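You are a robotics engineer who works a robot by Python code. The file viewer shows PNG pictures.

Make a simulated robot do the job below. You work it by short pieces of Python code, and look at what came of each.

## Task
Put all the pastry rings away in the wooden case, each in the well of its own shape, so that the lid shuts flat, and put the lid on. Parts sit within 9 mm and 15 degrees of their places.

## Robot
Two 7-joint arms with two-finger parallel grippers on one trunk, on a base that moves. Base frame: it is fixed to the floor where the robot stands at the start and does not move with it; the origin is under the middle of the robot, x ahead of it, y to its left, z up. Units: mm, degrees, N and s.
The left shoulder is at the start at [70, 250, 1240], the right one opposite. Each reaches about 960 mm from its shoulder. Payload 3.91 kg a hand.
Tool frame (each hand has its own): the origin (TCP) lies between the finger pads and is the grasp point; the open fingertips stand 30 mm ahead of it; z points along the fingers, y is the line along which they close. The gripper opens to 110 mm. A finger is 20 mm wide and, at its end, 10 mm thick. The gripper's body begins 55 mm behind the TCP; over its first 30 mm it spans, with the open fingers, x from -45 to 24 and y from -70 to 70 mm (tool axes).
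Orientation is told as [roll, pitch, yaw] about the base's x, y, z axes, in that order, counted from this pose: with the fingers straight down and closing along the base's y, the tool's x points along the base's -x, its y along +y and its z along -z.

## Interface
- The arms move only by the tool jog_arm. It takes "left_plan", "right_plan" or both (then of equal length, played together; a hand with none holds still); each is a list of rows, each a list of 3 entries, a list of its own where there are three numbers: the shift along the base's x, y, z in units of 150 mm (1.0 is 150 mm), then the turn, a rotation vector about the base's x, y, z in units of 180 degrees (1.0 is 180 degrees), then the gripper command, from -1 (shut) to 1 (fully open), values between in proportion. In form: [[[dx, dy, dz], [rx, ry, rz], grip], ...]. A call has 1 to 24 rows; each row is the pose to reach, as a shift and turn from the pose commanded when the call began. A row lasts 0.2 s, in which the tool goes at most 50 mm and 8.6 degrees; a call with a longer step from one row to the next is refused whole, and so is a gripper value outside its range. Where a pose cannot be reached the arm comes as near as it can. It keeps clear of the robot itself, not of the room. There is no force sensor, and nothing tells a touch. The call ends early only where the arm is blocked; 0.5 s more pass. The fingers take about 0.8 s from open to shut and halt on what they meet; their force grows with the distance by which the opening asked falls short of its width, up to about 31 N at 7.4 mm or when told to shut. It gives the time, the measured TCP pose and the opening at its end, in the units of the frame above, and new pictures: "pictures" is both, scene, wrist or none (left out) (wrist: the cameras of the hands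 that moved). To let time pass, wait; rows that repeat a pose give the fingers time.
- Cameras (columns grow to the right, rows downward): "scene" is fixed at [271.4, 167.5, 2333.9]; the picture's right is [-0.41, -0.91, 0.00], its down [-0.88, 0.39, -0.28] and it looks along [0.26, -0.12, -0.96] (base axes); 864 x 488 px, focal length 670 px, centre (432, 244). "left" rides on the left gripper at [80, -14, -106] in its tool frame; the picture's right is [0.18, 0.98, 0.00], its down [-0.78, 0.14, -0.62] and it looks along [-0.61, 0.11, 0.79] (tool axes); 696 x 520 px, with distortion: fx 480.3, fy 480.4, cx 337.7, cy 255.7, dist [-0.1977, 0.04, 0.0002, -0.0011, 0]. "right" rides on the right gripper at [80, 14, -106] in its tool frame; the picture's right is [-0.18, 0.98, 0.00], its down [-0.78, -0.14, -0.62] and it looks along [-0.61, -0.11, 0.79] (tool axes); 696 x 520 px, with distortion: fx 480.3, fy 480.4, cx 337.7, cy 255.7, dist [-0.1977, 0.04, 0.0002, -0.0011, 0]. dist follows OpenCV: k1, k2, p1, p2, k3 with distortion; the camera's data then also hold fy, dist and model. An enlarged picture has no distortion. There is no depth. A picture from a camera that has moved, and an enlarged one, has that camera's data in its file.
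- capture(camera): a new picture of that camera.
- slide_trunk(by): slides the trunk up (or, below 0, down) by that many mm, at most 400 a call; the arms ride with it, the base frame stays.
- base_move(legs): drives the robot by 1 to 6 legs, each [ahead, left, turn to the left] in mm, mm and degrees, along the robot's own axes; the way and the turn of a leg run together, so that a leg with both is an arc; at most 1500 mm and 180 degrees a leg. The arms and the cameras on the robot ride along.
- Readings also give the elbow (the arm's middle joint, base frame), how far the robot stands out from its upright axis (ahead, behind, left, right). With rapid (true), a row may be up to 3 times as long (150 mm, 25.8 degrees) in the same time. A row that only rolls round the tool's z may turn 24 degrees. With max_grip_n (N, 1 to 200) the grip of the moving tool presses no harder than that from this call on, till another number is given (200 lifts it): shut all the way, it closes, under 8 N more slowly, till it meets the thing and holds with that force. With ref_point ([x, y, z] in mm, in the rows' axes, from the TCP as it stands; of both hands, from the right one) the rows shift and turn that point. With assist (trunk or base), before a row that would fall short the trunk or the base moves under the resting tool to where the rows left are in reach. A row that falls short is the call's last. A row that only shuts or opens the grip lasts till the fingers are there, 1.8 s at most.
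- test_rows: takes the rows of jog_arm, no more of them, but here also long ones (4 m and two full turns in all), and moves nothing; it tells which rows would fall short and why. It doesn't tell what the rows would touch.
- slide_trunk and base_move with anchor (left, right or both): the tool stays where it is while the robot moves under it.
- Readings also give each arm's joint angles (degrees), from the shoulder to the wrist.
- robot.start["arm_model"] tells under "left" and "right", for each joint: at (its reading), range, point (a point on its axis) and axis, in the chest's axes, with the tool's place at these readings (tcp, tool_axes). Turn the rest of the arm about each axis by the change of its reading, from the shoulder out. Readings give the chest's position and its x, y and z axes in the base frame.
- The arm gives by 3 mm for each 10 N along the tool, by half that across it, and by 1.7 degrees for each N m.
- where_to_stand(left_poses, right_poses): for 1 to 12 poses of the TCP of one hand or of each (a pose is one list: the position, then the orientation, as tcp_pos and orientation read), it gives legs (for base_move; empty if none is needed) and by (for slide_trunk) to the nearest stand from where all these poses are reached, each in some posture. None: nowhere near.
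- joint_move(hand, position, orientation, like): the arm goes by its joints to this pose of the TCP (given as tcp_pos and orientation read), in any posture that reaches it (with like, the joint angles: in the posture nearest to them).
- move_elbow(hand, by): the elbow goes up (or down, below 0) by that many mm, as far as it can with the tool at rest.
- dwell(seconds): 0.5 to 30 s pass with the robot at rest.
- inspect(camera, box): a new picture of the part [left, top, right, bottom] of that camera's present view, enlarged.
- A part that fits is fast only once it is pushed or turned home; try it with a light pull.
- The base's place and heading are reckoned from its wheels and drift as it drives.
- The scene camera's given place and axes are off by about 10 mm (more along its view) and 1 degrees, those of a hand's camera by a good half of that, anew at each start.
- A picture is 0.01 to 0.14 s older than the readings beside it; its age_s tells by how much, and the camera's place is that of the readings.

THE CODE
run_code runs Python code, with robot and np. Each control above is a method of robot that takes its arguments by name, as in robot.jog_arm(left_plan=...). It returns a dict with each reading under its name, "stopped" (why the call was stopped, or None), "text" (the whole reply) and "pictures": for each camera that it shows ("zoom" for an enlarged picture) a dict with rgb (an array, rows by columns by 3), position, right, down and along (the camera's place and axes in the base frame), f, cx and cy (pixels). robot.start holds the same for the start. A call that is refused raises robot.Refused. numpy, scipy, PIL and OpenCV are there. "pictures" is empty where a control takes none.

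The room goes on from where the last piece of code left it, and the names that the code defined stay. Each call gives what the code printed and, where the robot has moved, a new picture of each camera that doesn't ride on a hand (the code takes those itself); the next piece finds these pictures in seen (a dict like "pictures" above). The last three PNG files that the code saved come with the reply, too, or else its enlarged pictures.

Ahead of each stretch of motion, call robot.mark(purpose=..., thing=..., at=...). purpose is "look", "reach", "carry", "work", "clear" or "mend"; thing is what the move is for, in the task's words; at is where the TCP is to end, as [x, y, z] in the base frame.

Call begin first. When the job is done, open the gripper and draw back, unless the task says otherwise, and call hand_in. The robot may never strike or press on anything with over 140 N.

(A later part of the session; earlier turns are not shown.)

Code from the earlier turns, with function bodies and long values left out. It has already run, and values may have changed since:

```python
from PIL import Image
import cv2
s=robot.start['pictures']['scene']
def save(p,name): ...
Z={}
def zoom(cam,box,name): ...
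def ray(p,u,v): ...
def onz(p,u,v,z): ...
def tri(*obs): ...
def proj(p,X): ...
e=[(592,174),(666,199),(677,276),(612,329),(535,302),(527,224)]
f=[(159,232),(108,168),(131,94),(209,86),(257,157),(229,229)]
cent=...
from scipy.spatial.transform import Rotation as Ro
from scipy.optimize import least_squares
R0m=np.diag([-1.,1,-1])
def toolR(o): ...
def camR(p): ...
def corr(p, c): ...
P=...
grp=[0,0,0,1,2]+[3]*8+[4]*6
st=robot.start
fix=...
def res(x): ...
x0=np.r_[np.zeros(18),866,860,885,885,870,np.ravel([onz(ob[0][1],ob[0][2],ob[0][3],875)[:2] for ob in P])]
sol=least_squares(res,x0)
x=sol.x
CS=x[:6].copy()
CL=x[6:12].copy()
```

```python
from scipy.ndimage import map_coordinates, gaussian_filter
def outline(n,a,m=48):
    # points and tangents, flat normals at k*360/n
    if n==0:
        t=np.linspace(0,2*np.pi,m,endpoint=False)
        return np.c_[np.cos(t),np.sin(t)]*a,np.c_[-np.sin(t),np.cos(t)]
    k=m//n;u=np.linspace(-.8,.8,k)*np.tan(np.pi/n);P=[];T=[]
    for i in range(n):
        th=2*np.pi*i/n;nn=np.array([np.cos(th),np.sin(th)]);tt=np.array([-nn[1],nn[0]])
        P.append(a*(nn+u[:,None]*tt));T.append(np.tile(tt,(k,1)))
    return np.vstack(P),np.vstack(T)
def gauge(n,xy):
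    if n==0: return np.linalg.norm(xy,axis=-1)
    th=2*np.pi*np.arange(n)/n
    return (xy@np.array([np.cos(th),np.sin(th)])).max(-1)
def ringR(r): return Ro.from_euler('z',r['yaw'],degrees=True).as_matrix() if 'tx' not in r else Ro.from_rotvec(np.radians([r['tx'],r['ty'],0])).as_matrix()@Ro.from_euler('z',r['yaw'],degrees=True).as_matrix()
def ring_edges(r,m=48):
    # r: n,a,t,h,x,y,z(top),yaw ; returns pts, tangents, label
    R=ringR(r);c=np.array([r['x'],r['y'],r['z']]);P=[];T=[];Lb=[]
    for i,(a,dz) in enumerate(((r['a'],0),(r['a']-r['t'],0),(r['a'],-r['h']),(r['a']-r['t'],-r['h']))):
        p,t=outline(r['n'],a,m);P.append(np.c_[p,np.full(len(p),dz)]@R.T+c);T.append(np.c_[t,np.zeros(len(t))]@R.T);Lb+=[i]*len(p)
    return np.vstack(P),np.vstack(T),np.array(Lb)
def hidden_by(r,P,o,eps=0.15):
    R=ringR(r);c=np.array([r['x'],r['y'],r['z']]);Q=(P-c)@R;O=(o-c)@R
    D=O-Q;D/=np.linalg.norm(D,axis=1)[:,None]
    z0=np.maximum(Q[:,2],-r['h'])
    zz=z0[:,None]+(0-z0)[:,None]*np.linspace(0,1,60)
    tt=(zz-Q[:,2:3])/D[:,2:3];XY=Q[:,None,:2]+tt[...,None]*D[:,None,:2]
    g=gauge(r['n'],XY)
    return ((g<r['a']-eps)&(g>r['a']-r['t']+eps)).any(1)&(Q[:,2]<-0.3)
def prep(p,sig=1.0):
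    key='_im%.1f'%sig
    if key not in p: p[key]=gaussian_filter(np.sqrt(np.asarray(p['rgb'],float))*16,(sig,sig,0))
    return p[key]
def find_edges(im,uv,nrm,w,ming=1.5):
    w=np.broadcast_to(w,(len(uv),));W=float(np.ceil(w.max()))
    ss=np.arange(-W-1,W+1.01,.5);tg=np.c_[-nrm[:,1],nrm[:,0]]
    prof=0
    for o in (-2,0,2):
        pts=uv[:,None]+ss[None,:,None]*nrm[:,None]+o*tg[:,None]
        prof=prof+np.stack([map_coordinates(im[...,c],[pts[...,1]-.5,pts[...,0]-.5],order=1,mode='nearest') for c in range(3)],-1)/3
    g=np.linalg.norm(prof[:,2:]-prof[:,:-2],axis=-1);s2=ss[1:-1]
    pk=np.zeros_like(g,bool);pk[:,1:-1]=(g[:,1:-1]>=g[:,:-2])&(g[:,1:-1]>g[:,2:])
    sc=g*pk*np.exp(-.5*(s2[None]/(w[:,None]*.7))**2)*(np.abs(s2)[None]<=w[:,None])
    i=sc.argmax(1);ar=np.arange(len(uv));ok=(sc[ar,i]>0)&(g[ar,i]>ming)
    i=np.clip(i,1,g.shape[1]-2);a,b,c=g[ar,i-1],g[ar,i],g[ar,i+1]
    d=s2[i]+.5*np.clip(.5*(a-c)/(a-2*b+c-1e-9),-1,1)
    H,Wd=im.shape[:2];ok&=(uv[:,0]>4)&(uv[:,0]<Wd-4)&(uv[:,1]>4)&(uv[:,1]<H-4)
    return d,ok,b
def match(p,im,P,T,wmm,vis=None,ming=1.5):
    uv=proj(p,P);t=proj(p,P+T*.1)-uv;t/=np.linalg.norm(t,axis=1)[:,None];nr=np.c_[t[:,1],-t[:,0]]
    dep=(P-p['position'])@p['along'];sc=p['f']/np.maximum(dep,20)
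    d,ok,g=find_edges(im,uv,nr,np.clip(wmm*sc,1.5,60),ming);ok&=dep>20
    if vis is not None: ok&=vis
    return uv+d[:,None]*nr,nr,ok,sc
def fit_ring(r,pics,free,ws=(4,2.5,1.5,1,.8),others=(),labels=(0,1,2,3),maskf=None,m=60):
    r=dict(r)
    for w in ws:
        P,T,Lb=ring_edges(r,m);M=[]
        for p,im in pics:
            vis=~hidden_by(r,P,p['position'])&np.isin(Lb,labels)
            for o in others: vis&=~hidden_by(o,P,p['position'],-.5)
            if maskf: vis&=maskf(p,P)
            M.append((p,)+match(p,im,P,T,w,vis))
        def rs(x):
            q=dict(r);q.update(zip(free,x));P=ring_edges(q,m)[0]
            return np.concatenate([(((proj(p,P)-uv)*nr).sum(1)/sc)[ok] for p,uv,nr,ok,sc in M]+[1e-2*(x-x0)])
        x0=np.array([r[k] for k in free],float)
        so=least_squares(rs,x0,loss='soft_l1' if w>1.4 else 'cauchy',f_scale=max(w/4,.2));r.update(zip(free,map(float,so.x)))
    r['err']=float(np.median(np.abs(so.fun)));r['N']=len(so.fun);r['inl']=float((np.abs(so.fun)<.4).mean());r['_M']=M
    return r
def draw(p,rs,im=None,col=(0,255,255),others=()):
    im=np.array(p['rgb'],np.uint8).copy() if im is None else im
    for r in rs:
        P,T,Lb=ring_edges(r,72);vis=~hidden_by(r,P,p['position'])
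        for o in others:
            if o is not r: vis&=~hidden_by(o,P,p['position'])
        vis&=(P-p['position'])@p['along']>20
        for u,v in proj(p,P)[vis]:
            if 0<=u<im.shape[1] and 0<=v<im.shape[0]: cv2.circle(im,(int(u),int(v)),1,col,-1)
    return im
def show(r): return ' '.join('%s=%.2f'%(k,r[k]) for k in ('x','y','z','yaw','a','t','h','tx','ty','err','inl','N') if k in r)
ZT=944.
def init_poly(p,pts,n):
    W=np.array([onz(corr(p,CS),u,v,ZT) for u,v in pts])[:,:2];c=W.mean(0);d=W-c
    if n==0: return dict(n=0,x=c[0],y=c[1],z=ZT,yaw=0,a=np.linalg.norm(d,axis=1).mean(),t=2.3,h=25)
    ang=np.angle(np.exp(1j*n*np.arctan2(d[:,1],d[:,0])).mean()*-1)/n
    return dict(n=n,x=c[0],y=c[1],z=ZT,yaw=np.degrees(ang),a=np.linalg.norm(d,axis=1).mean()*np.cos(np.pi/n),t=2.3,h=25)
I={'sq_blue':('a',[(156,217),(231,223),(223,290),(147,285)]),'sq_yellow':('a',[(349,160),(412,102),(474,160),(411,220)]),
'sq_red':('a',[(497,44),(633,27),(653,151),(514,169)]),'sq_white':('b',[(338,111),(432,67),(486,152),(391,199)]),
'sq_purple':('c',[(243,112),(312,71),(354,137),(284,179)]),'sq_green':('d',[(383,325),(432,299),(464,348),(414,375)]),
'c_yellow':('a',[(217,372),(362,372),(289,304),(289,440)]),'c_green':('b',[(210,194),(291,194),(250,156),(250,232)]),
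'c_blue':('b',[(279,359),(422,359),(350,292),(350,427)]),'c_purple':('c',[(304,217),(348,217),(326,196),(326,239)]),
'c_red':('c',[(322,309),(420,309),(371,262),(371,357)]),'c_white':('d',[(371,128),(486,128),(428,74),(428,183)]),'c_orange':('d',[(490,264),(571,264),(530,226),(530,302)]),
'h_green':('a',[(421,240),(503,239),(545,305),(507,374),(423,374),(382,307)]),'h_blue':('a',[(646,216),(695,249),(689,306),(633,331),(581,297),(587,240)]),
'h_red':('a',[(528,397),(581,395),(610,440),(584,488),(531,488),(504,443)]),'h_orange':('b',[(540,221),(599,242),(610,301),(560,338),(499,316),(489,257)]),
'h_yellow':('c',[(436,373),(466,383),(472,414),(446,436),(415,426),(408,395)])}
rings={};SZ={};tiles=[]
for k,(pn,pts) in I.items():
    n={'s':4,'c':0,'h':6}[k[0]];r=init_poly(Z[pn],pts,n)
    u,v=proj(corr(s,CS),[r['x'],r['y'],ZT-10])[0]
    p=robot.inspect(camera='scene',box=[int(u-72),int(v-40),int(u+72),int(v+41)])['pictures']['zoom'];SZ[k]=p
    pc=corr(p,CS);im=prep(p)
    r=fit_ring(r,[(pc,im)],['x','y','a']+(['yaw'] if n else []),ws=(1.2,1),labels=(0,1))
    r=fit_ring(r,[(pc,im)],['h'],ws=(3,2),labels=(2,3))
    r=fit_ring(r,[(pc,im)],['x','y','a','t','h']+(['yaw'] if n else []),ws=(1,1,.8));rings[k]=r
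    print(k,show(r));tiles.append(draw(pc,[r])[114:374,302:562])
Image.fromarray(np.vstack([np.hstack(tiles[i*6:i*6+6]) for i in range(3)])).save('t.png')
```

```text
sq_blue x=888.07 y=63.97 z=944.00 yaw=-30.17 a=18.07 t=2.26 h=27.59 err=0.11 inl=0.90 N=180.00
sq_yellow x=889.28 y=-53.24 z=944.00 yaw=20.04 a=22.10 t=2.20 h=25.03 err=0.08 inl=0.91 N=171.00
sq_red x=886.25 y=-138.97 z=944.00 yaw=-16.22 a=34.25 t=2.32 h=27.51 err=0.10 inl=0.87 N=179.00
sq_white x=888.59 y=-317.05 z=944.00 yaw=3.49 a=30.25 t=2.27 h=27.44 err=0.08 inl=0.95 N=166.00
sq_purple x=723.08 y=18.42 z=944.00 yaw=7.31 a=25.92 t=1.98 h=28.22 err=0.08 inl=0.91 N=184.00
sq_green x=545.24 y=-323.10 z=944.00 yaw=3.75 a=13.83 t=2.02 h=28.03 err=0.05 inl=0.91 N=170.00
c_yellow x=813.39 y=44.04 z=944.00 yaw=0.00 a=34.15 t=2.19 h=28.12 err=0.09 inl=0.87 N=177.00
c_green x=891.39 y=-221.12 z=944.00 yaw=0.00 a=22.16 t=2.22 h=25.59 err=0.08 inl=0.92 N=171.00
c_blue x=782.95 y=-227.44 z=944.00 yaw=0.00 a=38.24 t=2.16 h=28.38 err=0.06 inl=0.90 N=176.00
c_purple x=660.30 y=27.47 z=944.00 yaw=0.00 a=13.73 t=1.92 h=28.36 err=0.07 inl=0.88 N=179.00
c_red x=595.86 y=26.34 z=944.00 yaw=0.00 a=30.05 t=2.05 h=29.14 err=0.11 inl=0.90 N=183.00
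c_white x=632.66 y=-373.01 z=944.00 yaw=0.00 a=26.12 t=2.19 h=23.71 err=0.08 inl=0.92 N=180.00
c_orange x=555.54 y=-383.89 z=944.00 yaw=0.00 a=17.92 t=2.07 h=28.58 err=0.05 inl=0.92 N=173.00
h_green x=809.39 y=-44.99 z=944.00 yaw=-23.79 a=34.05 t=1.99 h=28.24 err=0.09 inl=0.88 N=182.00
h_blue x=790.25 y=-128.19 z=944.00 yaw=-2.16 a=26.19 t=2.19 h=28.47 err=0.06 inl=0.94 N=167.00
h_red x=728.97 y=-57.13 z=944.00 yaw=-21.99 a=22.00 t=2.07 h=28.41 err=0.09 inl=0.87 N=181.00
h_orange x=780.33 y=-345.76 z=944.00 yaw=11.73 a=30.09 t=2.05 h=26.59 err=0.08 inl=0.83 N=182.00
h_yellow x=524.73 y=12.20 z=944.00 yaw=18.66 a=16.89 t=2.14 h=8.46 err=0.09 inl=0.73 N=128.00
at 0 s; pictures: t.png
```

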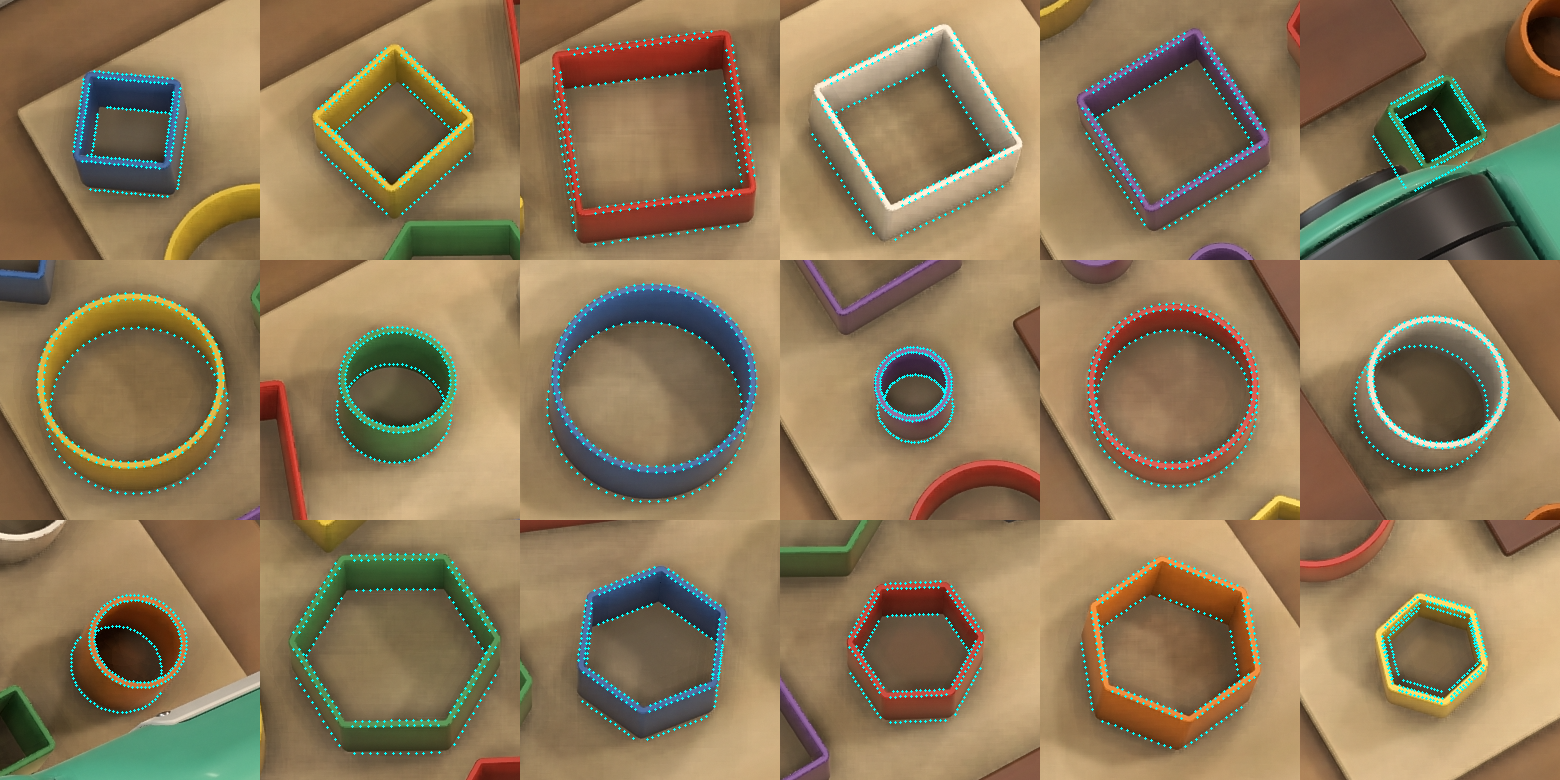

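```python
fc=corr(Z['f'],CL);zi=927
hx=np.array([onz(fc,u,v,zi) for u,v in f]);print('hex',hx.mean(0),np.linalg.norm(hx-hx.mean(0),axis=1)*np.cos(np.pi/6))
sq=np.array([onz(fc,u,v,zi) for u,v in [(319,155),(430,210),(368,317),(266,269)]]);print('sq',sq.mean(0),np.linalg.norm(sq-np.roll(sq,1,0),axis=1),np.degrees(np.arctan2(*(sq-np.roll(sq,1,0))[:,1::-1].T)))
ci=np.array([onz(fc,u,v,zi) for u,v in [(416,315),(545,285),(495,242),(467,361)]]);print('ci',ci)
print('inner corners',[onz(fc,u,v,zi) for u,v in [(113,12),(63,216),(598,265)]])
for zr in (945,950,955): print('rim',zr,[onz(fc,u,v,zr) for u,v in [(36,236),(632,272),(99,12),(53,222),(615,272)]])
lid=np.array([onz(corr(Z['c'],CS),484,350,923),onz(corr(Z['c'],CS),385,183,923),onz(corr(Z['d'],CS),269,61,923),onz(corr(Z['d'],CS),414,286,923)])
print(lid,lid.mean(0),np.linalg.norm(lid-np.roll(lid,1,0),axis=1),np.degrees(np.arctan2(*(lid-np.roll(lid,1,0))[:,1::-1].T)))
sc_=corr(s,CS)
print('table',[onz(sc_,u,v,912) for u,v in [(420,355),(240,462),(128,252),(505,48),(607,218)]])
print('leg foot',onz(corr(Z['n'],CS),95,444,0))
print('back counter?',onz(sc_,300,150,930),onz(sc_,217,113,950))
zoom('left',[150,40,290,150],'p');zoom('left',[420,80,590,230],'q');zoom('right',[290,225,400,310],'r')
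```

```text
hex [671.94 209.02 927.  ] [35.08 34.92 34.81 35.19 34.83 36.19]
sq [696.84 305.03 927.  ] [69.91 69.4  72.18 70.25] [ 165.46   76.04  -13.87 -105.82]
ci [[734.06 359.19 927.  ]
 [700.74 430.   927.  ]
 [681.32 390.24 927.  ]
 [759.57 402.05 927.  ]]
inner corners [array([610.28, 171.25, 927.  ]), array([711.95, 145.31, 927.  ]), array([683.19, 455.65, 927.  ])]
rim 945 [array([718.74, 135.57, 945.  ]), array([677.94, 466.41, 945.  ]), array([609.5 , 168.83, 945.  ]), array([709.26, 144.95, 945.  ]), array([679.72, 456.88, 945.  ])]
rim 950 [array([716.61, 137.18, 950.  ]), array([676.4 , 463.26, 950.  ]), array([608.94, 169.96, 950.  ]), array([707.27, 146.42, 950.  ]), array([678.15, 453.87, 950.  ])]
rim 955 [array([714.49, 138.78, 955.  ]), array([674.87, 460.11, 955.  ]), array([608.39, 171.09, 955.  ]), array([705.28, 147.9 , 955.  ]), array([676.59, 450.85, 955.  ])]
[[ 548.29  -28.18  923.  ]
 [ 671.54  -17.67  923.  ]
 [ 698.19 -329.14  923.  ]
 [ 572.76 -338.23  923.  ]] [ 622.7 -178.3  923. ] [311.01 123.7  312.61 125.75] [  94.51    4.88  -85.11 -175.85]
table [array([437.06,  81.87, 912.  ]), array([395.23, 496.63, 912.  ]), array([905.91, 564.22, 912.  ]), array([1021.51, -413.76,  912.  ]), array([ 538.19, -426.19,  912.  ])]
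leg foot [447.9   83.95   0.  ]
back counter? [967.28 136.12 930.  ] [1119.26  272.55  950.  ]
p 4.10 times; it has an f, cx and cy of its own (517, 696, 3) {'position': array([ 567.8,  246.2, 1290.6]), 'right': array([-0.18,  0.98,  0.  ]), 'down': array([0.78, 0.14, 0.62]), 'along': array([ 0.61,  0.11, -0.79]), 'f': 1971.5, 'cx': 862.6, 'cy': 956.1, 'age_s': 0.036}
q 3.10 times; it has an f, cx and cy of its own (517, 696, 3) {'position': array([ 567.8,  246.2, 1290.6]), 'right': array([-0.18,  0.98,  0.  ]), 'down': array([0.78, 0.14, 0.62]), 'along': array([ 0.61,  0.11, -0.79]), 'f': 1486.6, 'cx': -209.7, 'cy': 597.2, 'age_s': 0.036}
r 6.05 times; it has an f, cx and cy of its own (517, 696, 3) {'position': array([ 322.8, -123. , 1293.7]), 'right': array([ 0.18,  0.98, -0.  ]), 'down': array([ 0.78, -0.14,  0.62]), 'along': array([ 0.61, -0.11, -0.79]), 'f': 2904.8, 'cx': 303.1, 'cy': 186.5, 'age_s': 0.026}
at 0 s; pictures: p.png, q.png, r.png
```

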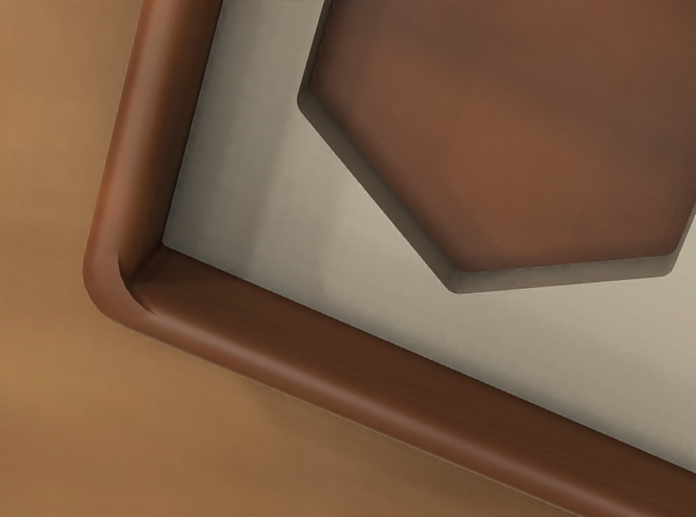

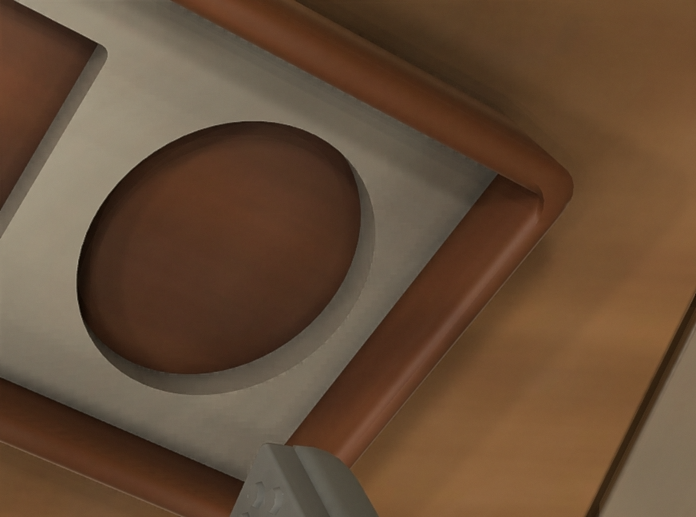

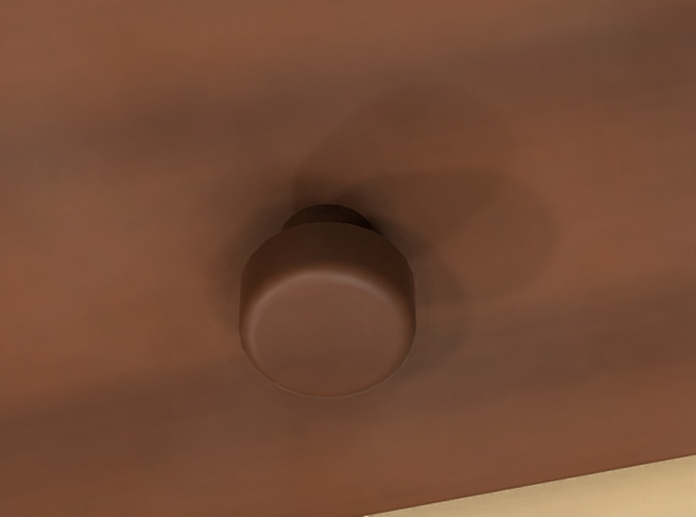

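```python
poses=[[889,-317,965,0,0,-20],[889,-317,1060,0,0,-20],[888,64,965,0,0,-30],[891,-221,965,0,0,-20],[525,12,965,0,0,-40],[555,-384,965,0,0,-40],[720,397,965,0,0,-59],[720,397,1050,0,0,-59],[672,209,965,0,0,-74],[697,305,965,0,0,-14]]
r=robot.where_to_stand(left_poses=poses);print(r['text'])
for z in (150,250,300,350):
    W=np.array([onz(sc_,u,v,z) for u,v in [(412,485),(432,435),(465,411),(500,404),(535,408),(560,420),(583,443)]])[:,:2]
    so=least_squares(lambda x:np.linalg.norm(W-x[:2],axis=1)-x[2],[0,0,280]);print(z,so.x)
print('machine foot',[onz(sc_,u,v,0) for u,v in [(590,310),(637,372),(680,415)]])
print('machine top',[onz(sc_,u,v,900) for u,v in [(545,32),(580,78),(789,336),(864,290)]])
print('mixer',[onz(sc_,40,420,z) for z in (950,1100,1300)])
print(proj(sc_,[[51,-724,1244],[274,-464,1187],[100,-680,1244]]))
zoom('scene',[640,250,864,488],'s')
```

```text
legs: [[75.0, -150.0, 0.0], [0.0, 0.0, -60.0]]
by: 100.0
150 [  4.31 -15.67 298.51]
250 [ 16.85  -7.48 284.8 ]
300 [ 23.11  -3.38 277.94]
350 [ 29.38   0.71 271.09]
machine foot [array([ 431.06, -581.95,    0.  ]), array([ 172.39, -624.89,    0.  ]), array([ -14.63, -685.69,    0.  ])]
machine top [array([1027.53, -529.12,  900.  ]), array([ 879.51, -546.75,  900.  ]), array([ 140.5 , -658.52,  900.  ]), array([ 155.79, -867.95,  900.  ])]
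mixer [array([631.23, 813.99, 950.  ]), array([ 592.65,  743.02, 1100.  ]), array([ 541.21,  648.38, 1300.  ])]
[[963.31 336.29]
 [741.59 288.4 ]
 [923.82 320.64]]
s 2.05 times; it has an f, cx and cy of its own (488, 864, 3) {'position': array([ 271.4,  167.5, 2333.9]), 'right': array([-0.41, -0.91,  0.  ]), 'down': array([-0.88,  0.39, -0.28]), 'along': array([ 0.26, -0.12, -0.96]), 'f': 1374.6, 'cx': -21.8, 'cy': -12.3, 'age_s': 0.118}
at 0 s; pictures: scene, s.png
```

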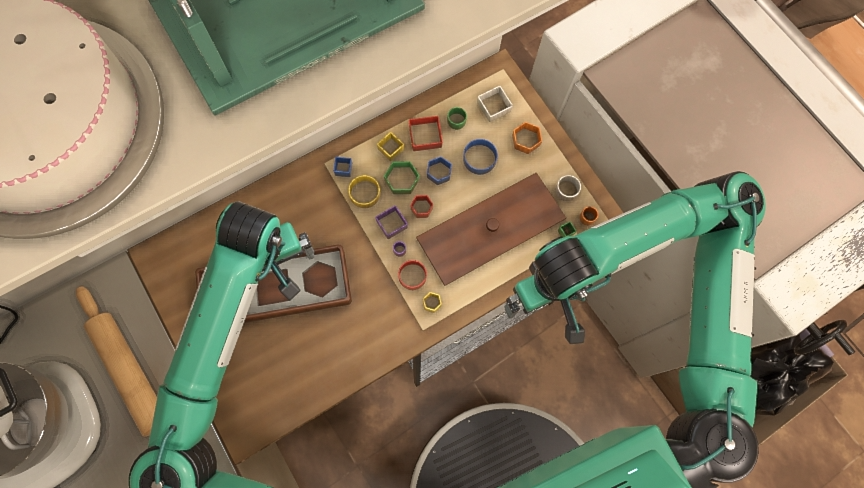

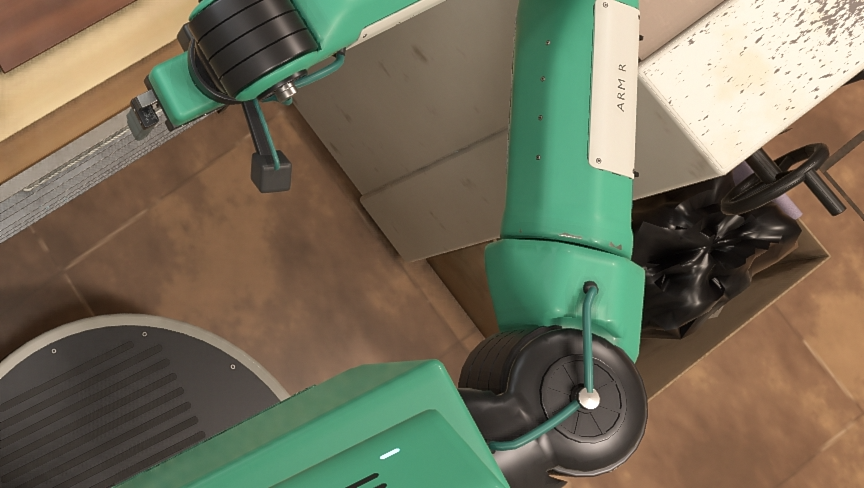

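```python
AM=robot.start['arm_model']['left'];rng=np.array(AM['range'])
def fk(q,chest_p,chest_R):
    R=np.eye(3);t=np.zeros(3);el=None
    for i in range(7):
        a=np.array(AM['axis'][i]);a=a/np.linalg.norm(a);p=np.array(AM['point'][i])
        if i==3: el=R@p+t
        Ri=Ro.from_rotvec(a*np.radians(q[i]-AM['at'][i])).as_matrix();t=t+R@(p-Ri@p);R=R@Ri
    return chest_p+chest_R@(R@np.array(AM['tcp'])+t),chest_R@R@np.array(AM['tool_axes']).T,chest_p+chest_R@el
def ik(pos,yaw,cp,cR,q0=None):
    Rt=toolR([0,0,yaw]);mid=rng.mean(1);hw=(rng[:,1]-rng[:,0])/2
    def f(q):
        p,R,_=fk(q,cp,cR);return np.r_[(p-pos),np.degrees(Ro.from_matrix(R@Rt.T).as_rotvec())*3,.5*((q-mid)/hw)**3]
    so=least_squares(f,np.array(AM['at']) if q0 is None else q0,bounds=(rng[:,0],rng[:,1]),max_nfev=60)
    return so.x,np.linalg.norm(so.fun[:6]),np.minimum(so.x-rng[:,0],rng[:,1]-so.x).min()
def stand(x,y,h,z):
    R=Ro.from_euler('z',h,degrees=True).as_matrix();return np.array([x,y,z])+R@[12,2,0],R
for stn in [(55,-100,-40,1300),(65,-140,-35,1280),(65,-130,-45,1320)]:
    cp,cR=stand(*stn);print(stn)
    for p in poses:
        q,er,mg=ik(np.array(p[:3],float),p[5],cp,cR);print('  ',p,np.round(q),round(er,1),round(mg),np.round(fk(q,cp,cR)[2]))
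```

```text
(55, -100, -40, 1300)
   [889, -317, 965, 0, 0, -20] [  79.   31.  -93.   45.  -91.   78. -145.] 0.0 27 [ 663.  -34. 1234.]
   [889, -317, 1060, 0, 0, -20] [  88.   34.  -96.   51.  -87.   84. -143.] 0.0 29 [ 671.  -20. 1289.]
   [888, 64, 965, 0, 0, -30] [  64.   77.  -79.   77.  -92.   74. -171.] 0.0 1 [ 600.  274. 1256.]
   [891, -221, 965, 0, 0, -20] [  78.   45.  -92.   61.  -92.   77. -144.] 0.0 28 [ 671.   65. 1241.]
   [525, 12, 965, 0, 0, -40] [  14.   94.  -50.  142. -117.   65. -124.] 0.0 2 [ 540.  344. 1319.]
   [555, -384, 965, 0, 0, -40] [  82.   30. -102.   99.  -99.   76. -109.] 0.0 39 [ 664.  -42. 1249.]
   [720, 397, 965, 0, 0, -59] [ -44.  125.  -62.   87. -144.  -35. -123.] 0.0 20 [ 612.  202. 1451.]
   [720, 397, 1050, 0, 0, -59] [ -38.  134.  -71.   90. -144.  -42. -124.] 0.0 13 [ 598.  168. 1504.]
   [672, 209, 965, 0, 0, -74] [ -41.  138.  -48.  114. -142.  -14. -131.] 0.0 9 [ 605.  130. 1511.]
   [697, 305, 965, 0, 0, -14] [  53.  114.  -93.  102.  -81.   51. -170.] 0.0 2 [ 426.  404. 1388.]
(65, -140, -35, 1280)
   [889, -317, 965, 0, 0, -20] [  81.   30.  -94.   50.  -90.   79. -145.] 0.0 27 [ 666.  -30. 1227.]
   [889, -317, 1060, 0, 0, -20] [  90.   32.  -97.   54.  -86.   85. -143.] 0.0 29 [ 671.  -19. 1282.]
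   [888, 64, 965, 0, 0, -30] [  78.   75.  -94.   77.  -90.   74. -172.] 2.1 0 [ 591.  263. 1254.]
   [891, -221, 965, 0, 0, -20] [  81.   44.  -94.   63.  -91.   78. -145.] 0.0 27 [ 668.   64. 1232.]
   [525, 12, 965, 0, 0, -40] [  18.   96.  -51.  143. -114.   66. -130.] 0.0 1 [ 504.  347. 1312.]
   [555, -384, 965, 0, 0, -40] [  85.   28. -103.  103.  -98.   76. -109.] 0.0 39 [ 666.  -42. 1245.]
   [720, 397, 965, 0, 0, -59] [ -46.  128.  -60.   84. -147.  -38. -122.] 0.0 17 [ 602.  188. 1437.]
   [720, 397, 1050, 0, 0, -59] [ -40.  136.  -68.   87. -146.  -45. -122.] 0.0 11 [ 587.  157. 1489.]
   [672, 209, 965, 0, 0, -74] [ -41.  142.  -47.  113. -147.  -17. -129.] 0.0 5 [ 592.  114. 1504.]
   [697, 305, 965, 0, 0, -14] [  78.  113. -103.  100.  -90.   66. -172.] 1.7 0 [ 374.  409. 1305.]
(65, -130, -45, 1320)
   [889, -317, 965, 0, 0, -20] [  76.   45.  -92.   60.  -93.   75. -140.] 0.0 32 [ 691.  -18. 1250.]
   [889, -317, 1060, 0, 0, -20] [  86.   48.  -95.   65.  -89.   82. -138.] 0.0 33 [ 697.   -4. 1301.]
   [888, 64, 965, 0, 0, -30] [  27.   87.  -49.   80.  -90.   68. -172.] 2.6 0 [ 600.  254. 1292.]
   [891, -221, 965, 0, 0, -20] [  70.   58.  -84.   70.  -96.   76. -142.] 0.0 30 [ 683.   72. 1245.]
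   [525, 12, 965, 0, 0, -40] [  26.  104.  -77.  143. -126.   51. -121.] 0.0 1 [ 553.  293. 1395.]
   [555, -384, 965, 0, 0, -40] [  78.   40. -100.  108. -105.   76. -105.] 0.0 36 [ 689.  -52. 1251.]
   [720, 397, 965, 0, 0, -59] [ -37.  116.  -73.   82. -142.  -36. -129.] 0.0 22 [ 628.  183. 1443.]
   [720, 397, 1050, 0, 0, -59] [ -34.  125.  -82.   86. -139.  -44. -131.] 0.0 22 [ 623.  147. 1496.]
   [672, 209, 965, 0, 0, -74] [ -33.  128.  -60.  112. -140.  -12. -140.] 0.0 19 [ 622.  127. 1513.]
   [697, 305, 965, 0, 0, -14] [  76.  123. -112.  100.  -90.   56. -172.] 7.6 0 [ 398.  379. 1362.]
at 0 s; pictures: none, as the robot has not moved
```

```python
for k in rings: rings[k]['h']=28.;rings[k]['t']=2.05
AP={'c_purple':14,'c_orange':18,'c_green':22,'c_white':26,'c_red':30,'c_yellow':34,'c_blue':38,'sq_green':14,'sq_blue':18,'sq_yellow':22,'sq_purple':26,'sq_white':30,'sq_red':34,'h_yellow':18,'h_red':22,'h_blue':26,'h_orange':30,'h_green':34}
for k in rings: rings[k]['a']=AP[k]
rings['h_yellow']['x']-=.8
def clearance(k,psi,left,m=4):
    r=rings[k];yv=np.array([-np.sin(np.radians(psi)),np.cos(np.radians(psi))]);xv=np.array([yv[1],-yv[0]])
    g=np.array([(sg*(r['a']+m+d),l) for sg in (1,-1) for d in np.linspace(0,12,4) for l in np.linspace(-10,10,7)])
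    P=np.array([r['x'],r['y']])+g[:,:1]*yv+g[:,1:]*xv;best=(99,None)
    for j in left:
        if j==k: continue
        o=rings[j];d=(gauge(o['n'],(P-[o['x'],o['y']])@ringR(o)[:2,:2])-o['a']).min()
        if d<best[0]: best=(round(float(d),1),j)
    return best
order=list(AP)
for k in order:
    r=rings[k];left=[j for j in order if not (j[0]==k[0] and AP[j]<AP[k])]
    if r['n']==0: c=[-60,-75,-90,-105,-120,-135]
    else:
        st_=360/r['n'];b=r['yaw']-90;c=[b+i*st_ for i in range(-4,3) if -155<b+i*st_<-45]
    print(k,[(round(p),)+clearance(k,p,left) for p in c])
poses=[[889,-317,962,0,0,-86],[889,-317,1040,0,0,-86],[888,64,962,0,0,-120],[525,12,962,0,0,-71],[525,12,1040,0,0,-71],[555,-384,962,0,0,-100],[720,397,965,0,0,-74],[720,397,1040,0,0,-74],[672,209,965,0,0,-74],[697,305,965,0,0,-104]]
for stn in [(70,-170,-25,1260),(65,-130,-30,1280),(65,-110,-35,1300)]:
    cp,cR=stand(*stn);print(stn)
    for p in poses:
        q,er,mg=ik(np.array(p[:3],float),p[5],cp,cR);print('  ',p,np.round(q),round(er,1),round(mg),np.round(fk(q,cp,cR)[2]))
```

```text
c_purple [(-60, 3.6, 'sq_purple'), (-75, 3.0, 'c_red'), (-90, 4.1, 'sq_purple'), (-105, 2.9, 'c_red'), (-120, 4.3, 'c_red'), (-135, 8.9, 'sq_purple')]
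c_orange [(-60, 16.8, 'c_white'), (-75, 17.3, 'c_white'), (-90, 17.1, 'c_white'), (-105, 16.9, 'c_white'), (-120, 20.1, 'sq_green'), (-135, 15.2, 'sq_green')]
c_green [(-60, 12.0, 'sq_red'), (-75, 17.8, 'sq_red'), (-90, 24.3, 'sq_red'), (-105, 31.4, 'c_blue'), (-120, 24.7, 'sq_red'), (-135, 16.4, 'sq_red')]
c_white [(-60, 45.8, 'sq_green'), (-75, 38.3, 'sq_green'), (-90, 28.8, 'sq_green'), (-105, 30.2, 'sq_green'), (-120, 29.5, 'sq_green'), (-135, 34.8, 'sq_green')]
c_red [(-60, 7.6, 'h_yellow'), (-75, 8.3, 'h_yellow'), (-90, 7.9, 'h_yellow'), (-105, 10.8, 'h_yellow'), (-120, 16.8, 'h_yellow'), (-135, 27.1, 'h_yellow')]
c_yellow [(-60, 3.0, 'sq_blue'), (-75, 1.3, 'sq_blue'), (-90, 3.0, 'sq_blue'), (-105, 14.0, 'sq_blue'), (-120, 21.0, 'sq_purple'), (-135, 18.2, 'h_green')]
c_blue [(-60, 33.9, 'sq_red'), (-75, 43.3, 'sq_red'), (-90, 52.6, 'sq_white'), (-105, 39.3, 'sq_white'), (-120, 30.5, 'sq_white'), (-135, 29.9, 'sq_white')]
sq_green [(-86, 34.7, 'c_orange')]
sq_blue [(-120, 15.3, 'c_yellow')]
sq_yellow [(-70, 8.1, 'h_green')]
sq_purple [(-83, 6.3, 'c_purple')]
sq_white [(-87, 34.9, 'h_orange')]
sq_red [(-106, 19.4, 'h_blue')]
h_yellow [(-131, 19.3, 'c_red'), (-71, 8.7, 'c_red')]
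h_red [(-112, 9.5, 'h_green'), (-52, 7.9, 'h_green')]
h_blue [(-152, 14.6, 'h_green'), (-92, 18.0, 'sq_red')]
h_orange [(-138, 43.5, 'sq_white'), (-78, 32.9, 'sq_white')]
h_green [(-114, 7.2, 'sq_yellow'), (-54, 14.1, 'sq_yellow')]
(70, -170, -25, 1260)
   [889, -317, 962, 0, 0, -86] [ 100.   20. -131.   71.  -90.   51. -172.] 83.2 0 [ 640.  -22. 1316.]
   [889, -317, 1040, 0, 0, -86] [ 103.   24. -123.   73.  -90.   61. -172.] 87.7 0 [ 638.    2. 1339.]
   [888, 64, 962, 0, 0, -120] [ 105.   67. -147.   90. -164.    9. -172.] 152.1 0 [ 551.  284. 1290.]
   [525, 12, 962, 0, 0, -71] [  55.   85.  -77.  140. -109.   78. -169.] 0.0 3 [ 455.  366. 1235.]
   [525, 12, 1040, 0, 0, -71] [  59.   88.  -66.  143.  -96.   87. -170.] 0.0 1 [ 445.  373. 1251.]
   [555, -384, 962, 0, 0, -100] [  94.   17. -111.  101.  -90.   70. -172.] 1.3 0 [ 639.  -47. 1281.]
   [720, 397, 965, 0, 0, -74] [ -51.  136.  -48.   81. -154.  -40. -129.] 0.0 10 [ 570.  194. 1426.]
   [720, 397, 1040, 0, 0, -74] [ -43.  141.  -55.   83. -156.  -46. -129.] 0.0 6 [ 552.  174. 1473.]
   [672, 209, 965, 0, 0, -74] [ -42.  147.  -37.  110. -164.  -20. -112.] 3.4 0 [ 551.  135. 1496.]
   [697, 305, 965, 0, 0, -104] [ -44.  142.  -44.   97. -161.  -29. -151.] 0.0 3 [ 558.  167. 1469.]
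(65, -130, -30, 1280)
   [889, -317, 962, 0, 0, -86] [  98.   23. -130.   68.  -90.   51. -172.] 79.7 0 [ 651.  -17. 1319.]
   [889, -317, 1040, 0, 0, -86] [ 102.   26. -123.   71.  -90.   60. -172.] 83.2 0 [ 650.    7. 1345.]
   [888, 64, 962, 0, 0, -120] [ 105.   69. -147.   94. -158.   21. -172.] 146.6 0 [ 576.  291. 1305.]
   [525, 12, 962, 0, 0, -71] [  52.   85.  -79.  140. -113.   76. -163.] 0.0 4 [ 497.  369. 1248.]
   [525, 12, 1040, 0, 0, -71] [ 101.   88. -113.  144.  -99.   83. -164.] 1.7 0 [ 488.  377. 1280.]
   [555, -384, 962, 0, 0, -100] [  87.   20. -106.   97.  -95.   74. -172.] 0.0 0 [ 647.  -41. 1258.]
   [720, 397, 965, 0, 0, -74] [ -49.  133.  -51.   86. -152.  -36. -131.] 0.0 12 [ 586.  209. 1445.]
   [720, 397, 1040, 0, 0, -74] [ -42.  139.  -58.   88. -153.  -42. -130.] 0.0 8 [ 568.  186. 1494.]
   [672, 209, 965, 0, 0, -74] [ -45.  147.  -39.  113. -151.  -17. -120.] 0.0 0 [ 581.  127. 1504.]
   [697, 305, 965, 0, 0, -104] [ -43.  139.  -46.  100. -158.  -25. -152.] 0.0 6 [ 576.  182. 1483.]
(65, -110, -35, 1300)
   [889, -317, 962, 0, 0, -86] [  96.   27. -131.   69.  -90.   51. -172.] 74.1 0 [ 666.  -18. 1330.]
   [889, -317, 1040, 0, 0, -86] [ 101.   30. -124.   72.  -90.   60. -172.] 77.1 0 [ 666.    6. 1358.]
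   [888, 64, 962, 0, 0, -120] [ 103.   73. -147.   95. -158.   24. -172.] 142.4 0 [ 593.  291. 1313.]
   [525, 12, 962, 0, 0, -71] [  36.   87.  -69.  141. -118.   72. -158.] 0.0 3 [ 525.  362. 1274.]
   [525, 12, 1040, 0, 0, -71] [ 127.   92. -143.  144. -102.   82. -163.] 8.2 0 [ 509.  375. 1287.]
   [555, -384, 962, 0, 0, -100] [  85.   23. -107.   97.  -96.   72. -170.] 0.0 2 [ 659.  -47. 1267.]
   [720, 397, 965, 0, 0, -74] [ -46.  128.  -55.   88. -149.  -33. -134.] 0.0 15 [ 604.  215. 1456.]
   [720, 397, 1040, 0, 0, -74] [ -40.  136.  -63.   91. -149.  -39. -134.] 0.0 11 [ 588.  188. 1506.]
   [672, 209, 965, 0, 0, -74] [ -44.  142.  -42.  114. -145.  -13. -128.] 0.0 5 [ 603.  135. 1511.]
   [697, 305, 965, 0, 0, -104] [ -41.  134.  -50.  102. -156.  -21. -155.] 0.0 8 [ 595.  192. 1493.]
at 0 s; pictures: none, as the robot has not moved
```

```python
for k in order:
    r=rings[k];left=[j for j in order if not (j[0]==k[0] and AP[j]<AP[k])]
    if r['n']==0: c=[15,30,45,60,75,90]
    else:
        st_=360/r['n'];b=r['yaw']-90;c=[b+i*st_ for i in range(-4,6) if -20<b+i*st_<125]
    print(k,[(round(p),)+clearance(k,p,left) for p in c])
poses=[[889,-317,962,0,0,4],[889,-317,962,0,0,94],[889,-317,1040,0,0,94],[888,64,962,0,0,60],[525,12,962,0,0,49],[525,12,1040,0,0,49],[555,-384,962,0,0,45],[720,397,965,0,0,46],[720,397,1040,0,0,46],[672,209,965,0,0,46],[697,305,965,0,0,76]]
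for stn in [(70,-170,-25,1260),(65,-130,-30,1280),(65,-110,-35,1300)]:
    cp,cR=stand(*stn);print(stn)
    for p in poses:
        q,er,mg=ik(np.array(p[:3],float),p[5],cp,cR);print('  ',p,np.round(q),round(er,1),round(mg),np.round(fk(q,cp,cR)[2]))
```

```text
c_purple [(15, 21.2, 'sq_purple'), (30, 14.3, 'sq_purple'), (45, 8.9, 'sq_purple'), (60, 4.3, 'c_red'), (75, 2.9, 'c_red'), (90, 4.1, 'sq_purple')]
c_orange [(15, 12.0, 'sq_green'), (30, 12.4, 'sq_green'), (45, 15.2, 'sq_green'), (60, 20.1, 'sq_green'), (75, 16.9, 'c_white'), (90, 17.1, 'c_white')]
c_green [(15, 5.8, 'sq_red'), (30, 9.9, 'sq_red'), (45, 16.4, 'sq_red'), (60, 24.7, 'sq_red'), (75, 31.4, 'c_blue'), (90, 24.3, 'sq_red')]
c_white [(15, 52.0, 'sq_green'), (30, 42.4, 'sq_green'), (45, 34.8, 'sq_green'), (60, 29.5, 'sq_green'), (75, 30.2, 'sq_green'), (90, 28.8, 'sq_green')]
c_red [(15, 46.9, 'h_yellow'), (30, 36.6, 'h_yellow'), (45, 27.1, 'h_yellow'), (60, 16.8, 'h_yellow'), (75, 10.8, 'h_yellow'), (90, 7.9, 'h_yellow')]
c_yellow [(15, 3.1, 'h_green'), (30, 6.5, 'h_green'), (45, 18.2, 'h_green'), (60, 21.0, 'sq_purple'), (75, 14.0, 'sq_blue'), (90, 3.0, 'sq_blue')]
c_blue [(15, 17.9, 'h_blue'), (30, 27.8, 'h_blue'), (45, 29.9, 'sq_white'), (60, 30.5, 'sq_white'), (75, 39.3, 'sq_white'), (90, 52.6, 'sq_white')]
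sq_green [(4, 13.3, 'c_orange'), (94, 34.7, 'c_orange')]
sq_blue [(60, 15.3, 'c_yellow')]
sq_yellow [(20, 12.6, 'sq_red'), (110, 8.1, 'h_green')]
sq_purple [(7, 11.5, 'h_red'), (97, 6.3, 'c_purple')]
sq_white [(3, 27.6, 'c_green'), (93, 34.9, 'h_orange')]
sq_red [(-16, 10.8, 'c_green'), (74, 19.4, 'h_blue')]
h_yellow [(-11, 27.8, 'c_red'), (49, 19.3, 'c_red'), (109, 8.7, 'c_red')]
h_red [(8, 11.6, 'sq_purple'), (68, 9.5, 'h_green')]
h_blue [(28, 14.6, 'h_green'), (88, 18.0, 'sq_red')]
h_orange [(-18, 33.5, 'c_blue'), (42, 43.5, 'sq_white'), (102, 32.9, 'sq_white')]
h_green [(6, 4.2, 'c_yellow'), (66, 7.2, 'sq_yellow')]
(70, -170, -25, 1260)
   [889, -317, 962, 0, 0, 4] [  83.   16.  -95.   40.  -89.   81. -127.] 0.0 34 [ 636.  -53. 1212.]
   [889, -317, 962, 0, 0, 94] [ 83.  16. -95.  40. -89.  81. -37.] 0.0 34 [ 636.  -53. 1212.]
   [889, -317, 1040, 0, 0, 94] [ 90.  18. -98.  44. -84.  85. -35.] 0.0 30 [ 641.  -44. 1260.]
   [888, 64, 962, 0, 0, 60] [ 77.  62. -87.  71. -93.  80. -86.] 0.0 35 [ 574.  251. 1215.]
   [525, 12, 962, 0, 0, 49] [  45.   85.  -67.  140. -109.   79.  -50.] 0.0 4 [ 453.  367. 1229.]
   [525, 12, 1040, 0, 0, 49] [ 57.  88. -64. 143. -96.  87. -50.] 0.0 1 [ 445.  373. 1250.]
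   [555, -384, 962, 0, 0, 45] [  87.   19. -103.  100.  -95.   77.  -28.] 0.0 38 [ 642.  -34. 1239.]
   [720, 397, 965, 0, 0, 46] [  46.  101.  -73.   81.  -78.   66. -130.] 0.0 42 [ 381.  400. 1304.]
   [720, 397, 1040, 0, 0, 46] [  54.  104.  -70.   83.  -80.   77. -129.] 0.0 38 [ 359.  406. 1312.]
   [672, 209, 965, 0, 0, 46] [ 28. 101. -53. 110. -89.  63. -97.] 0.0 34 [ 396.  392. 1322.]
   [697, 305, 965, 0, 0, 76] [ 39. 103. -66.  97. -83.  63. -84.] 0.0 44 [ 378.  399. 1319.]
(65, -130, -30, 1280)
   [889, -317, 962, 0, 0, 4] [  81.   18.  -93.   38.  -90.   79. -126.] 0.0 36 [ 640.  -51. 1220.]
   [889, -317, 962, 0, 0, 94] [ 81.  18. -93.  38. -90.  79. -36.] 0.0 36 [ 640.  -51. 1220.]
   [889, -317, 1040, 0, 0, 94] [ 88.  20. -96.  43. -86.  84. -34.] 0.0 31 [ 648.  -38. 1267.]
   [888, 64, 962, 0, 0, 60] [ 73.  65. -85.  73. -94.  78. -82.] 0.0 37 [ 589.  269. 1229.]
   [525, 12, 962, 0, 0, 49] [  41.   84.  -68.  141. -113.   77.  -43.] 0.0 3 [ 494.  370. 1242.]
   [525, 12, 1040, 0, 0, 49] [ 102.   88. -114.  144.  -99.   83.  -44.] 1.8 0 [ 488.  377. 1280.]
   [555, -384, 962, 0, 0, 45] [  84.   20. -103.   97.  -97.   76.  -27.] 0.0 39 [ 647.  -36. 1241.]
   [720, 397, 965, 0, 0, 46] [  41.  106.  -77.   86.  -73.   57. -127.] 0.0 41 [ 406.  415. 1351.]
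   [720, 397, 1040, 0, 0, 46] [  50.  110.  -74.   88.  -76.   69. -126.] 0.0 37 [ 374.  424. 1361.]
   [672, 209, 965, 0, 0, 46] [ 23. 105. -56. 113. -89.  56. -92.] 0.0 31 [ 433.  400. 1364.]
   [697, 305, 965, 0, 0, 76] [ 37. 106. -71. 101. -81.  56. -80.] 0.0 41 [ 407.  413. 1359.]
(65, -110, -35, 1300)
   [889, -317, 962, 0, 0, 4] [  79.   24.  -93.   42.  -91.   78. -123.] 0.0 37 [ 656.  -40. 1231.]
   [889, -317, 962, 0, 0, 94] [ 79.  24. -93.  42. -91.  78. -33.] 0.0 37 [ 656.  -40. 1230.]
   [889, -317, 1040, 0, 0, 94] [ 86.  27. -96.  47. -87.  82. -31.] 0.0 33 [ 665.  -26. 1277.]
   [888, 64, 962, 0, 0, 60] [ 68.  71. -83.  76. -94.  75. -80.] 0.0 40 [ 600.  277. 1247.]
   [525, 12, 962, 0, 0, 49] [  26.   87.  -58.  141. -118.   73.  -38.] 0.0 3 [ 523.  363. 1270.]
   [525, 12, 1040, 0, 0, 49] [ 127.   92. -144.  144. -102.   82.  -43.] 8.3 0 [ 509.  375. 1287.]
   [555, -384, 962, 0, 0, 45] [  82.   24. -102.   97.  -99.   76.  -25.] 0.0 39 [ 658.  -40. 1245.]
   [720, 397, 965, 0, 0, 46] [  43.  109.  -87.   88.  -70.   51. -128.] 0.0 38 [ 429.  411. 1384.]
   [720, 397, 1040, 0, 0, 46] [  50.  115.  -82.   91.  -73.   62. -126.] 0.0 32 [ 392.  421. 1400.]
   [672, 209, 965, 0, 0, 46] [ 35. 107. -73. 114. -91.  52. -89.] 0.0 30 [ 452.  400. 1384.]
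   [697, 305, 965, 0, 0, 76] [ 39. 110. -80. 102. -80.  49. -79.] 0.0 37 [ 433.  406. 1395.]
at 0 s; pictures: none, as the robot has not moved
```

```python
for stn in [(62,-160,-27,1240),(62,-160,-27,1320),(55,-160,-27,1320)]:
    cp,cR=stand(*stn);print(stn)
    for p in poses:
        q,er,mg=ik(np.array(p[:3],float),p[5],cp,cR,q0=np.array([70,60,-80,80,-90,75,-80.]));print('  ',p,np.round(q),round(er,1),round(mg),np.round(fk(q,cp,cR)[2]))
```

```text
(62, -160, -27, 1240)
   [889, -317, 962, 0, 0, 4] [  84.   18.  -94.   40.  -89.   82. -127.] 0.0 33 [ 635.  -52. 1202.]
   [889, -317, 962, 0, 0, 94] [ 84.  18. -94.  40. -89.  82. -37.] 0.0 33 [ 635.  -52. 1201.]
   [889, -317, 1040, 0, 0, 94] [ 91.  19. -96.  43. -85.  87. -36.] 0.0 28 [ 638.  -45. 1247.]
   [888, 64, 962, 0, 0, 60] [ 81.  64. -90.  71. -91.  81. -86.] 0.0 34 [ 575.  254. 1210.]
   [525, 12, 962, 0, 0, 49] [  43.   87.  -62.  141. -106.   80.  -49.] 0.0 3 [ 455.  370. 1220.]
   [525, 12, 1040, 0, 0, 49] [ 52.  89. -54. 143. -92.  89. -50.] 0.0 1 [ 448.  374. 1237.]
   [555, -384, 962, 0, 0, 45] [  88.   21. -101.  100.  -94.   79.  -28.] 0.0 36 [ 640.  -31. 1225.]
   [720, 397, 965, 0, 0, 46] [  42.  104.  -70.   82.  -75.   65. -130.] 0.0 42 [ 381.  401. 1304.]
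   [720, 397, 1040, 0, 0, 46] [  52.  107.  -67.   84.  -78.   78. -129.] 0.0 37 [ 357.  408. 1306.]
   [672, 209, 965, 0, 0, 46] [ 40. 103. -63. 111. -88.  67. -97.] 0.0 33 [ 389.  398. 1301.]
   [697, 305, 965, 0, 0, 76] [ 41. 105. -67.  98. -81.  64. -84.] 0.0 42 [ 375.  401. 1312.]
(62, -160, -27, 1320)
   [889, -317, 962, 0, 0, 4] [  77.   14.  -92.   32.  -92.   77. -130.] 0.0 30 [ 622.  -73. 1236.]
   [889, -317, 962, 0, 0, 94] [ 77.  14. -92.  32. -92.  77. -40.] 0.0 30 [ 622.  -73. 1235.]
   [889, -317, 1040, 0, 0, 94] [ 84.  18. -93.  40. -90.  82. -37.] 0.0 33 [ 635.  -52. 1280.]
   [888, 64, 962, 0, 0, 60] [ 71.  61. -86.  67. -93.  74. -87.] 0.0 41 [ 578.  241. 1253.]
   [525, 12, 962, 0, 0, 49] [  36.   83.  -68.  136. -118.   73.  -48.] 0.0 8 [ 466.  359. 1268.]
   [525, 12, 1040, 0, 0, 49] [  43.   87.  -62.  141. -106.   80.  -49.] 0.0 3 [ 455.  369. 1299.]
   [555, -384, 962, 0, 0, 45] [  80.   20. -103.   96. -102.   75.  -29.] 0.0 40 [ 634.  -35. 1249.]
   [720, 397, 965, 0, 0, 46] [  32.   99.  -70.   78.  -72.   56. -131.] 0.0 41 [ 411.  392. 1359.]
   [720, 397, 1040, 0, 0, 46] [  43.  104.  -71.   82.  -75.   65. -130.] 0.0 42 [ 381.  401. 1380.]
   [672, 209, 965, 0, 0, 46] [ 28.  98. -61. 107. -93.  57. -95.] 0.0 37 [ 419.  388. 1357.]
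   [697, 305, 965, 0, 0, 76] [ 29. 100. -66.  94. -82.  54. -84.] 0.0 47 [ 408.  391. 1371.]
(55, -160, -27, 1320)
   [889, -317, 962, 0, 0, 4] [  77.   13.  -91.   28.  -92.   77. -133.] 0.0 26 [ 612.  -85. 1234.]
   [889, -317, 962, 0, 0, 94] [ 77.  13. -91.  28. -93.  77. -43.] 0.0 26 [ 612.  -85. 1234.]
   [889, -317, 1040, 0, 0, 94] [ 84.  17. -94.  37. -88.  82. -39.] 0.0 33 [ 626.  -61. 1281.]
   [888, 64, 962, 0, 0, 60] [ 71.  60. -87.  65. -93.  74. -88.] 0.0 41 [ 575.  235. 1252.]
   [525, 12, 962, 0, 0, 49] [  37.   82.  -68.  135. -117.   73.  -49.] 0.0 9 [ 460.  358. 1268.]
   [525, 12, 1040, 0, 0, 49] [  45.   87.  -63.  140. -106.   80.  -50.] 0.0 4 [ 450.  368. 1299.]
   [555, -384, 962, 0, 0, 45] [  80.   20. -102.   96. -101.   75.  -30.] 0.0 40 [ 627.  -34. 1249.]
   [720, 397, 965, 0, 0, 46] [  30.   98.  -68.   77.  -72.   56. -132.] 0.0 40 [ 408.  390. 1356.]
   [720, 397, 1040, 0, 0, 46] [  40.  103.  -68.   81.  -75.   65. -130.] 0.0 42 [ 381.  399. 1379.]
   [672, 209, 965, 0, 0, 46] [ 27.  97. -60. 106. -93.  58. -96.] 0.0 38 [ 414.  387. 1353.]
   [697, 305, 965, 0, 0, 76] [ 29.  99. -65.  93. -82.  55. -84.] 0.0 48 [ 405.  391. 1366.]
at 0 s; pictures: none, as the robot has not moved
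```

```python
robot.mark(purpose='reach',thing='pastry rings',at=[766,-225,1234])
r=robot.slide_trunk(by=50)
th=np.radians(-27.1);D=np.array([68.,-158.6]);c_,s_=np.cos(-th/2),np.sin(-th/2)
leg=np.array([[c_,-s_],[s_,c_]])@D/np.sinc(th/2/np.pi)
last=robot.base_move(legs=[[float(leg[0]),float(leg[1]),-27.1]]);print(last['text'])
A=robot.capture(camera='left')['pictures']['left'];save(A,'A.png')
```

```text
time_s: 3.4
left_tcp_pos: [763.1, -223.5, 1233.7]
left_orientation: [-0.1, 0.3, -27.0]
left_opening: 110.1
left_joint angles: [96.1, 41.6, -78.7, 86.4, -86.3, 105.5, -134.2]
left_elbow: [634.3, 112.6, 1327.9]
right_tcp_pos: [363.1, -464.7, 1236.5]
right_orientation: [0.0, 0.2, -27.0]
right_opening: 110.1
right_joint angles: [89.4, 38.1, -63.7, 128.4, -73.7, 110.4, -87.0]
right_elbow: [201.8, -771.3, 1294.1]
trunk travel left (down, up): [-724.0, 216.0]
robot x, y, heading: [67.9, -160.1, -26.9]
stands out: [704.0, 290.0, 579.0, 565.0]
chest position: [72.8, -161.8, 1288.5]
chest axes: [[0.891, -0.4541, -0.0046], [0.4541, 0.891, 0.0008], [0.0037, -0.0028, 1.0]]
at 3 s; pictures: scene, A.png
```

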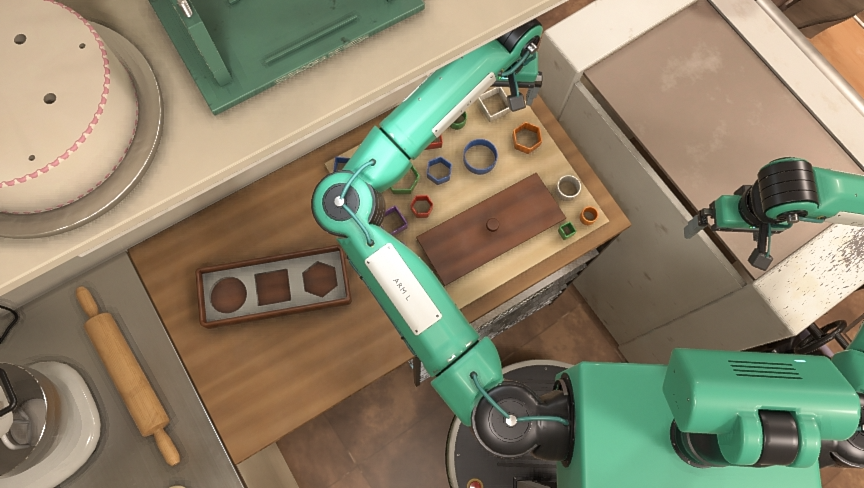

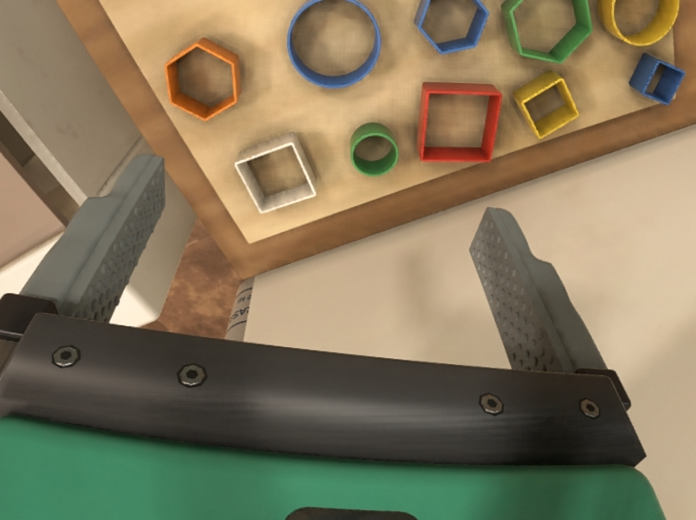

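```python
def grab(cam,box): return robot.inspect(camera=cam,box=[int(b) for b in box])['pictures']['zoom']
wells={'h':dict(n=6,x=672.,y=209.,z=927.,yaw=76.,a=35.5,t=8,h=8),'s':dict(n=4,x=697.,y=305.,z=927.,yaw=76.,a=35.5,t=8,h=8),'c':dict(n=0,x=720.,y=397.,z=927.,yaw=0,a=39.5,t=8,h=8)}
# a well is modelled as the inside of a thick ring
for w in wells.values(): w['t']=8.;w['a']+=8
WZ={};tiles=[]
for k,w in wells.items():
    u,v=proj(corr(s,CS),[w['x'],w['y'],927])[0];p=grab('scene',[u-72,v-40,u+72,v+41]);WZ[k]=p;pc=corr(p,CS)
    w=fit_ring(w,[(pc,prep(p))],['x','y','a']+(['yaw'] if w['n'] else []),ws=(4,3,2,1.5),labels=(1,3))
    w=fit_ring(w,[(pc,prep(p))],['x','y','a','h']+(['yaw'] if w['n'] else []),ws=(1.5,1,.8),labels=(1,3));wells[k]=w;print(k,show(w))
    tiles.append(draw(pc,[w])[94:394,282:582])
Image.fromarray(np.hstack(tiles)).save('t.png')
CASEZ=grab('scene',[190,235,360,335]);save(CASEZ,'case.png')
A1=grab('left',[140,0,420,225]);A2=grab('left',[400,0,696,200])
Image.fromarray(np.hstack([draw(corr(p,CL),list(rings.values())) for p in (A1,A2)])).save('t2.png')
```

```text
h x=671.82 y=209.48 z=927.00 yaw=75.35 a=43.69 t=8.00 h=0.00 err=0.01 inl=1.00 N=125.00
s x=697.26 y=306.89 z=927.00 yaw=75.36 a=43.68 t=8.00 h=-0.00 err=0.02 inl=1.00 N=125.00
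c x=721.20 y=398.37 z=927.00 yaw=0.00 a=47.65 t=8.00 h=11.94 err=0.03 inl=0.99 N=94.00
at 3 s; pictures: t.png, case.png, t2.png
```

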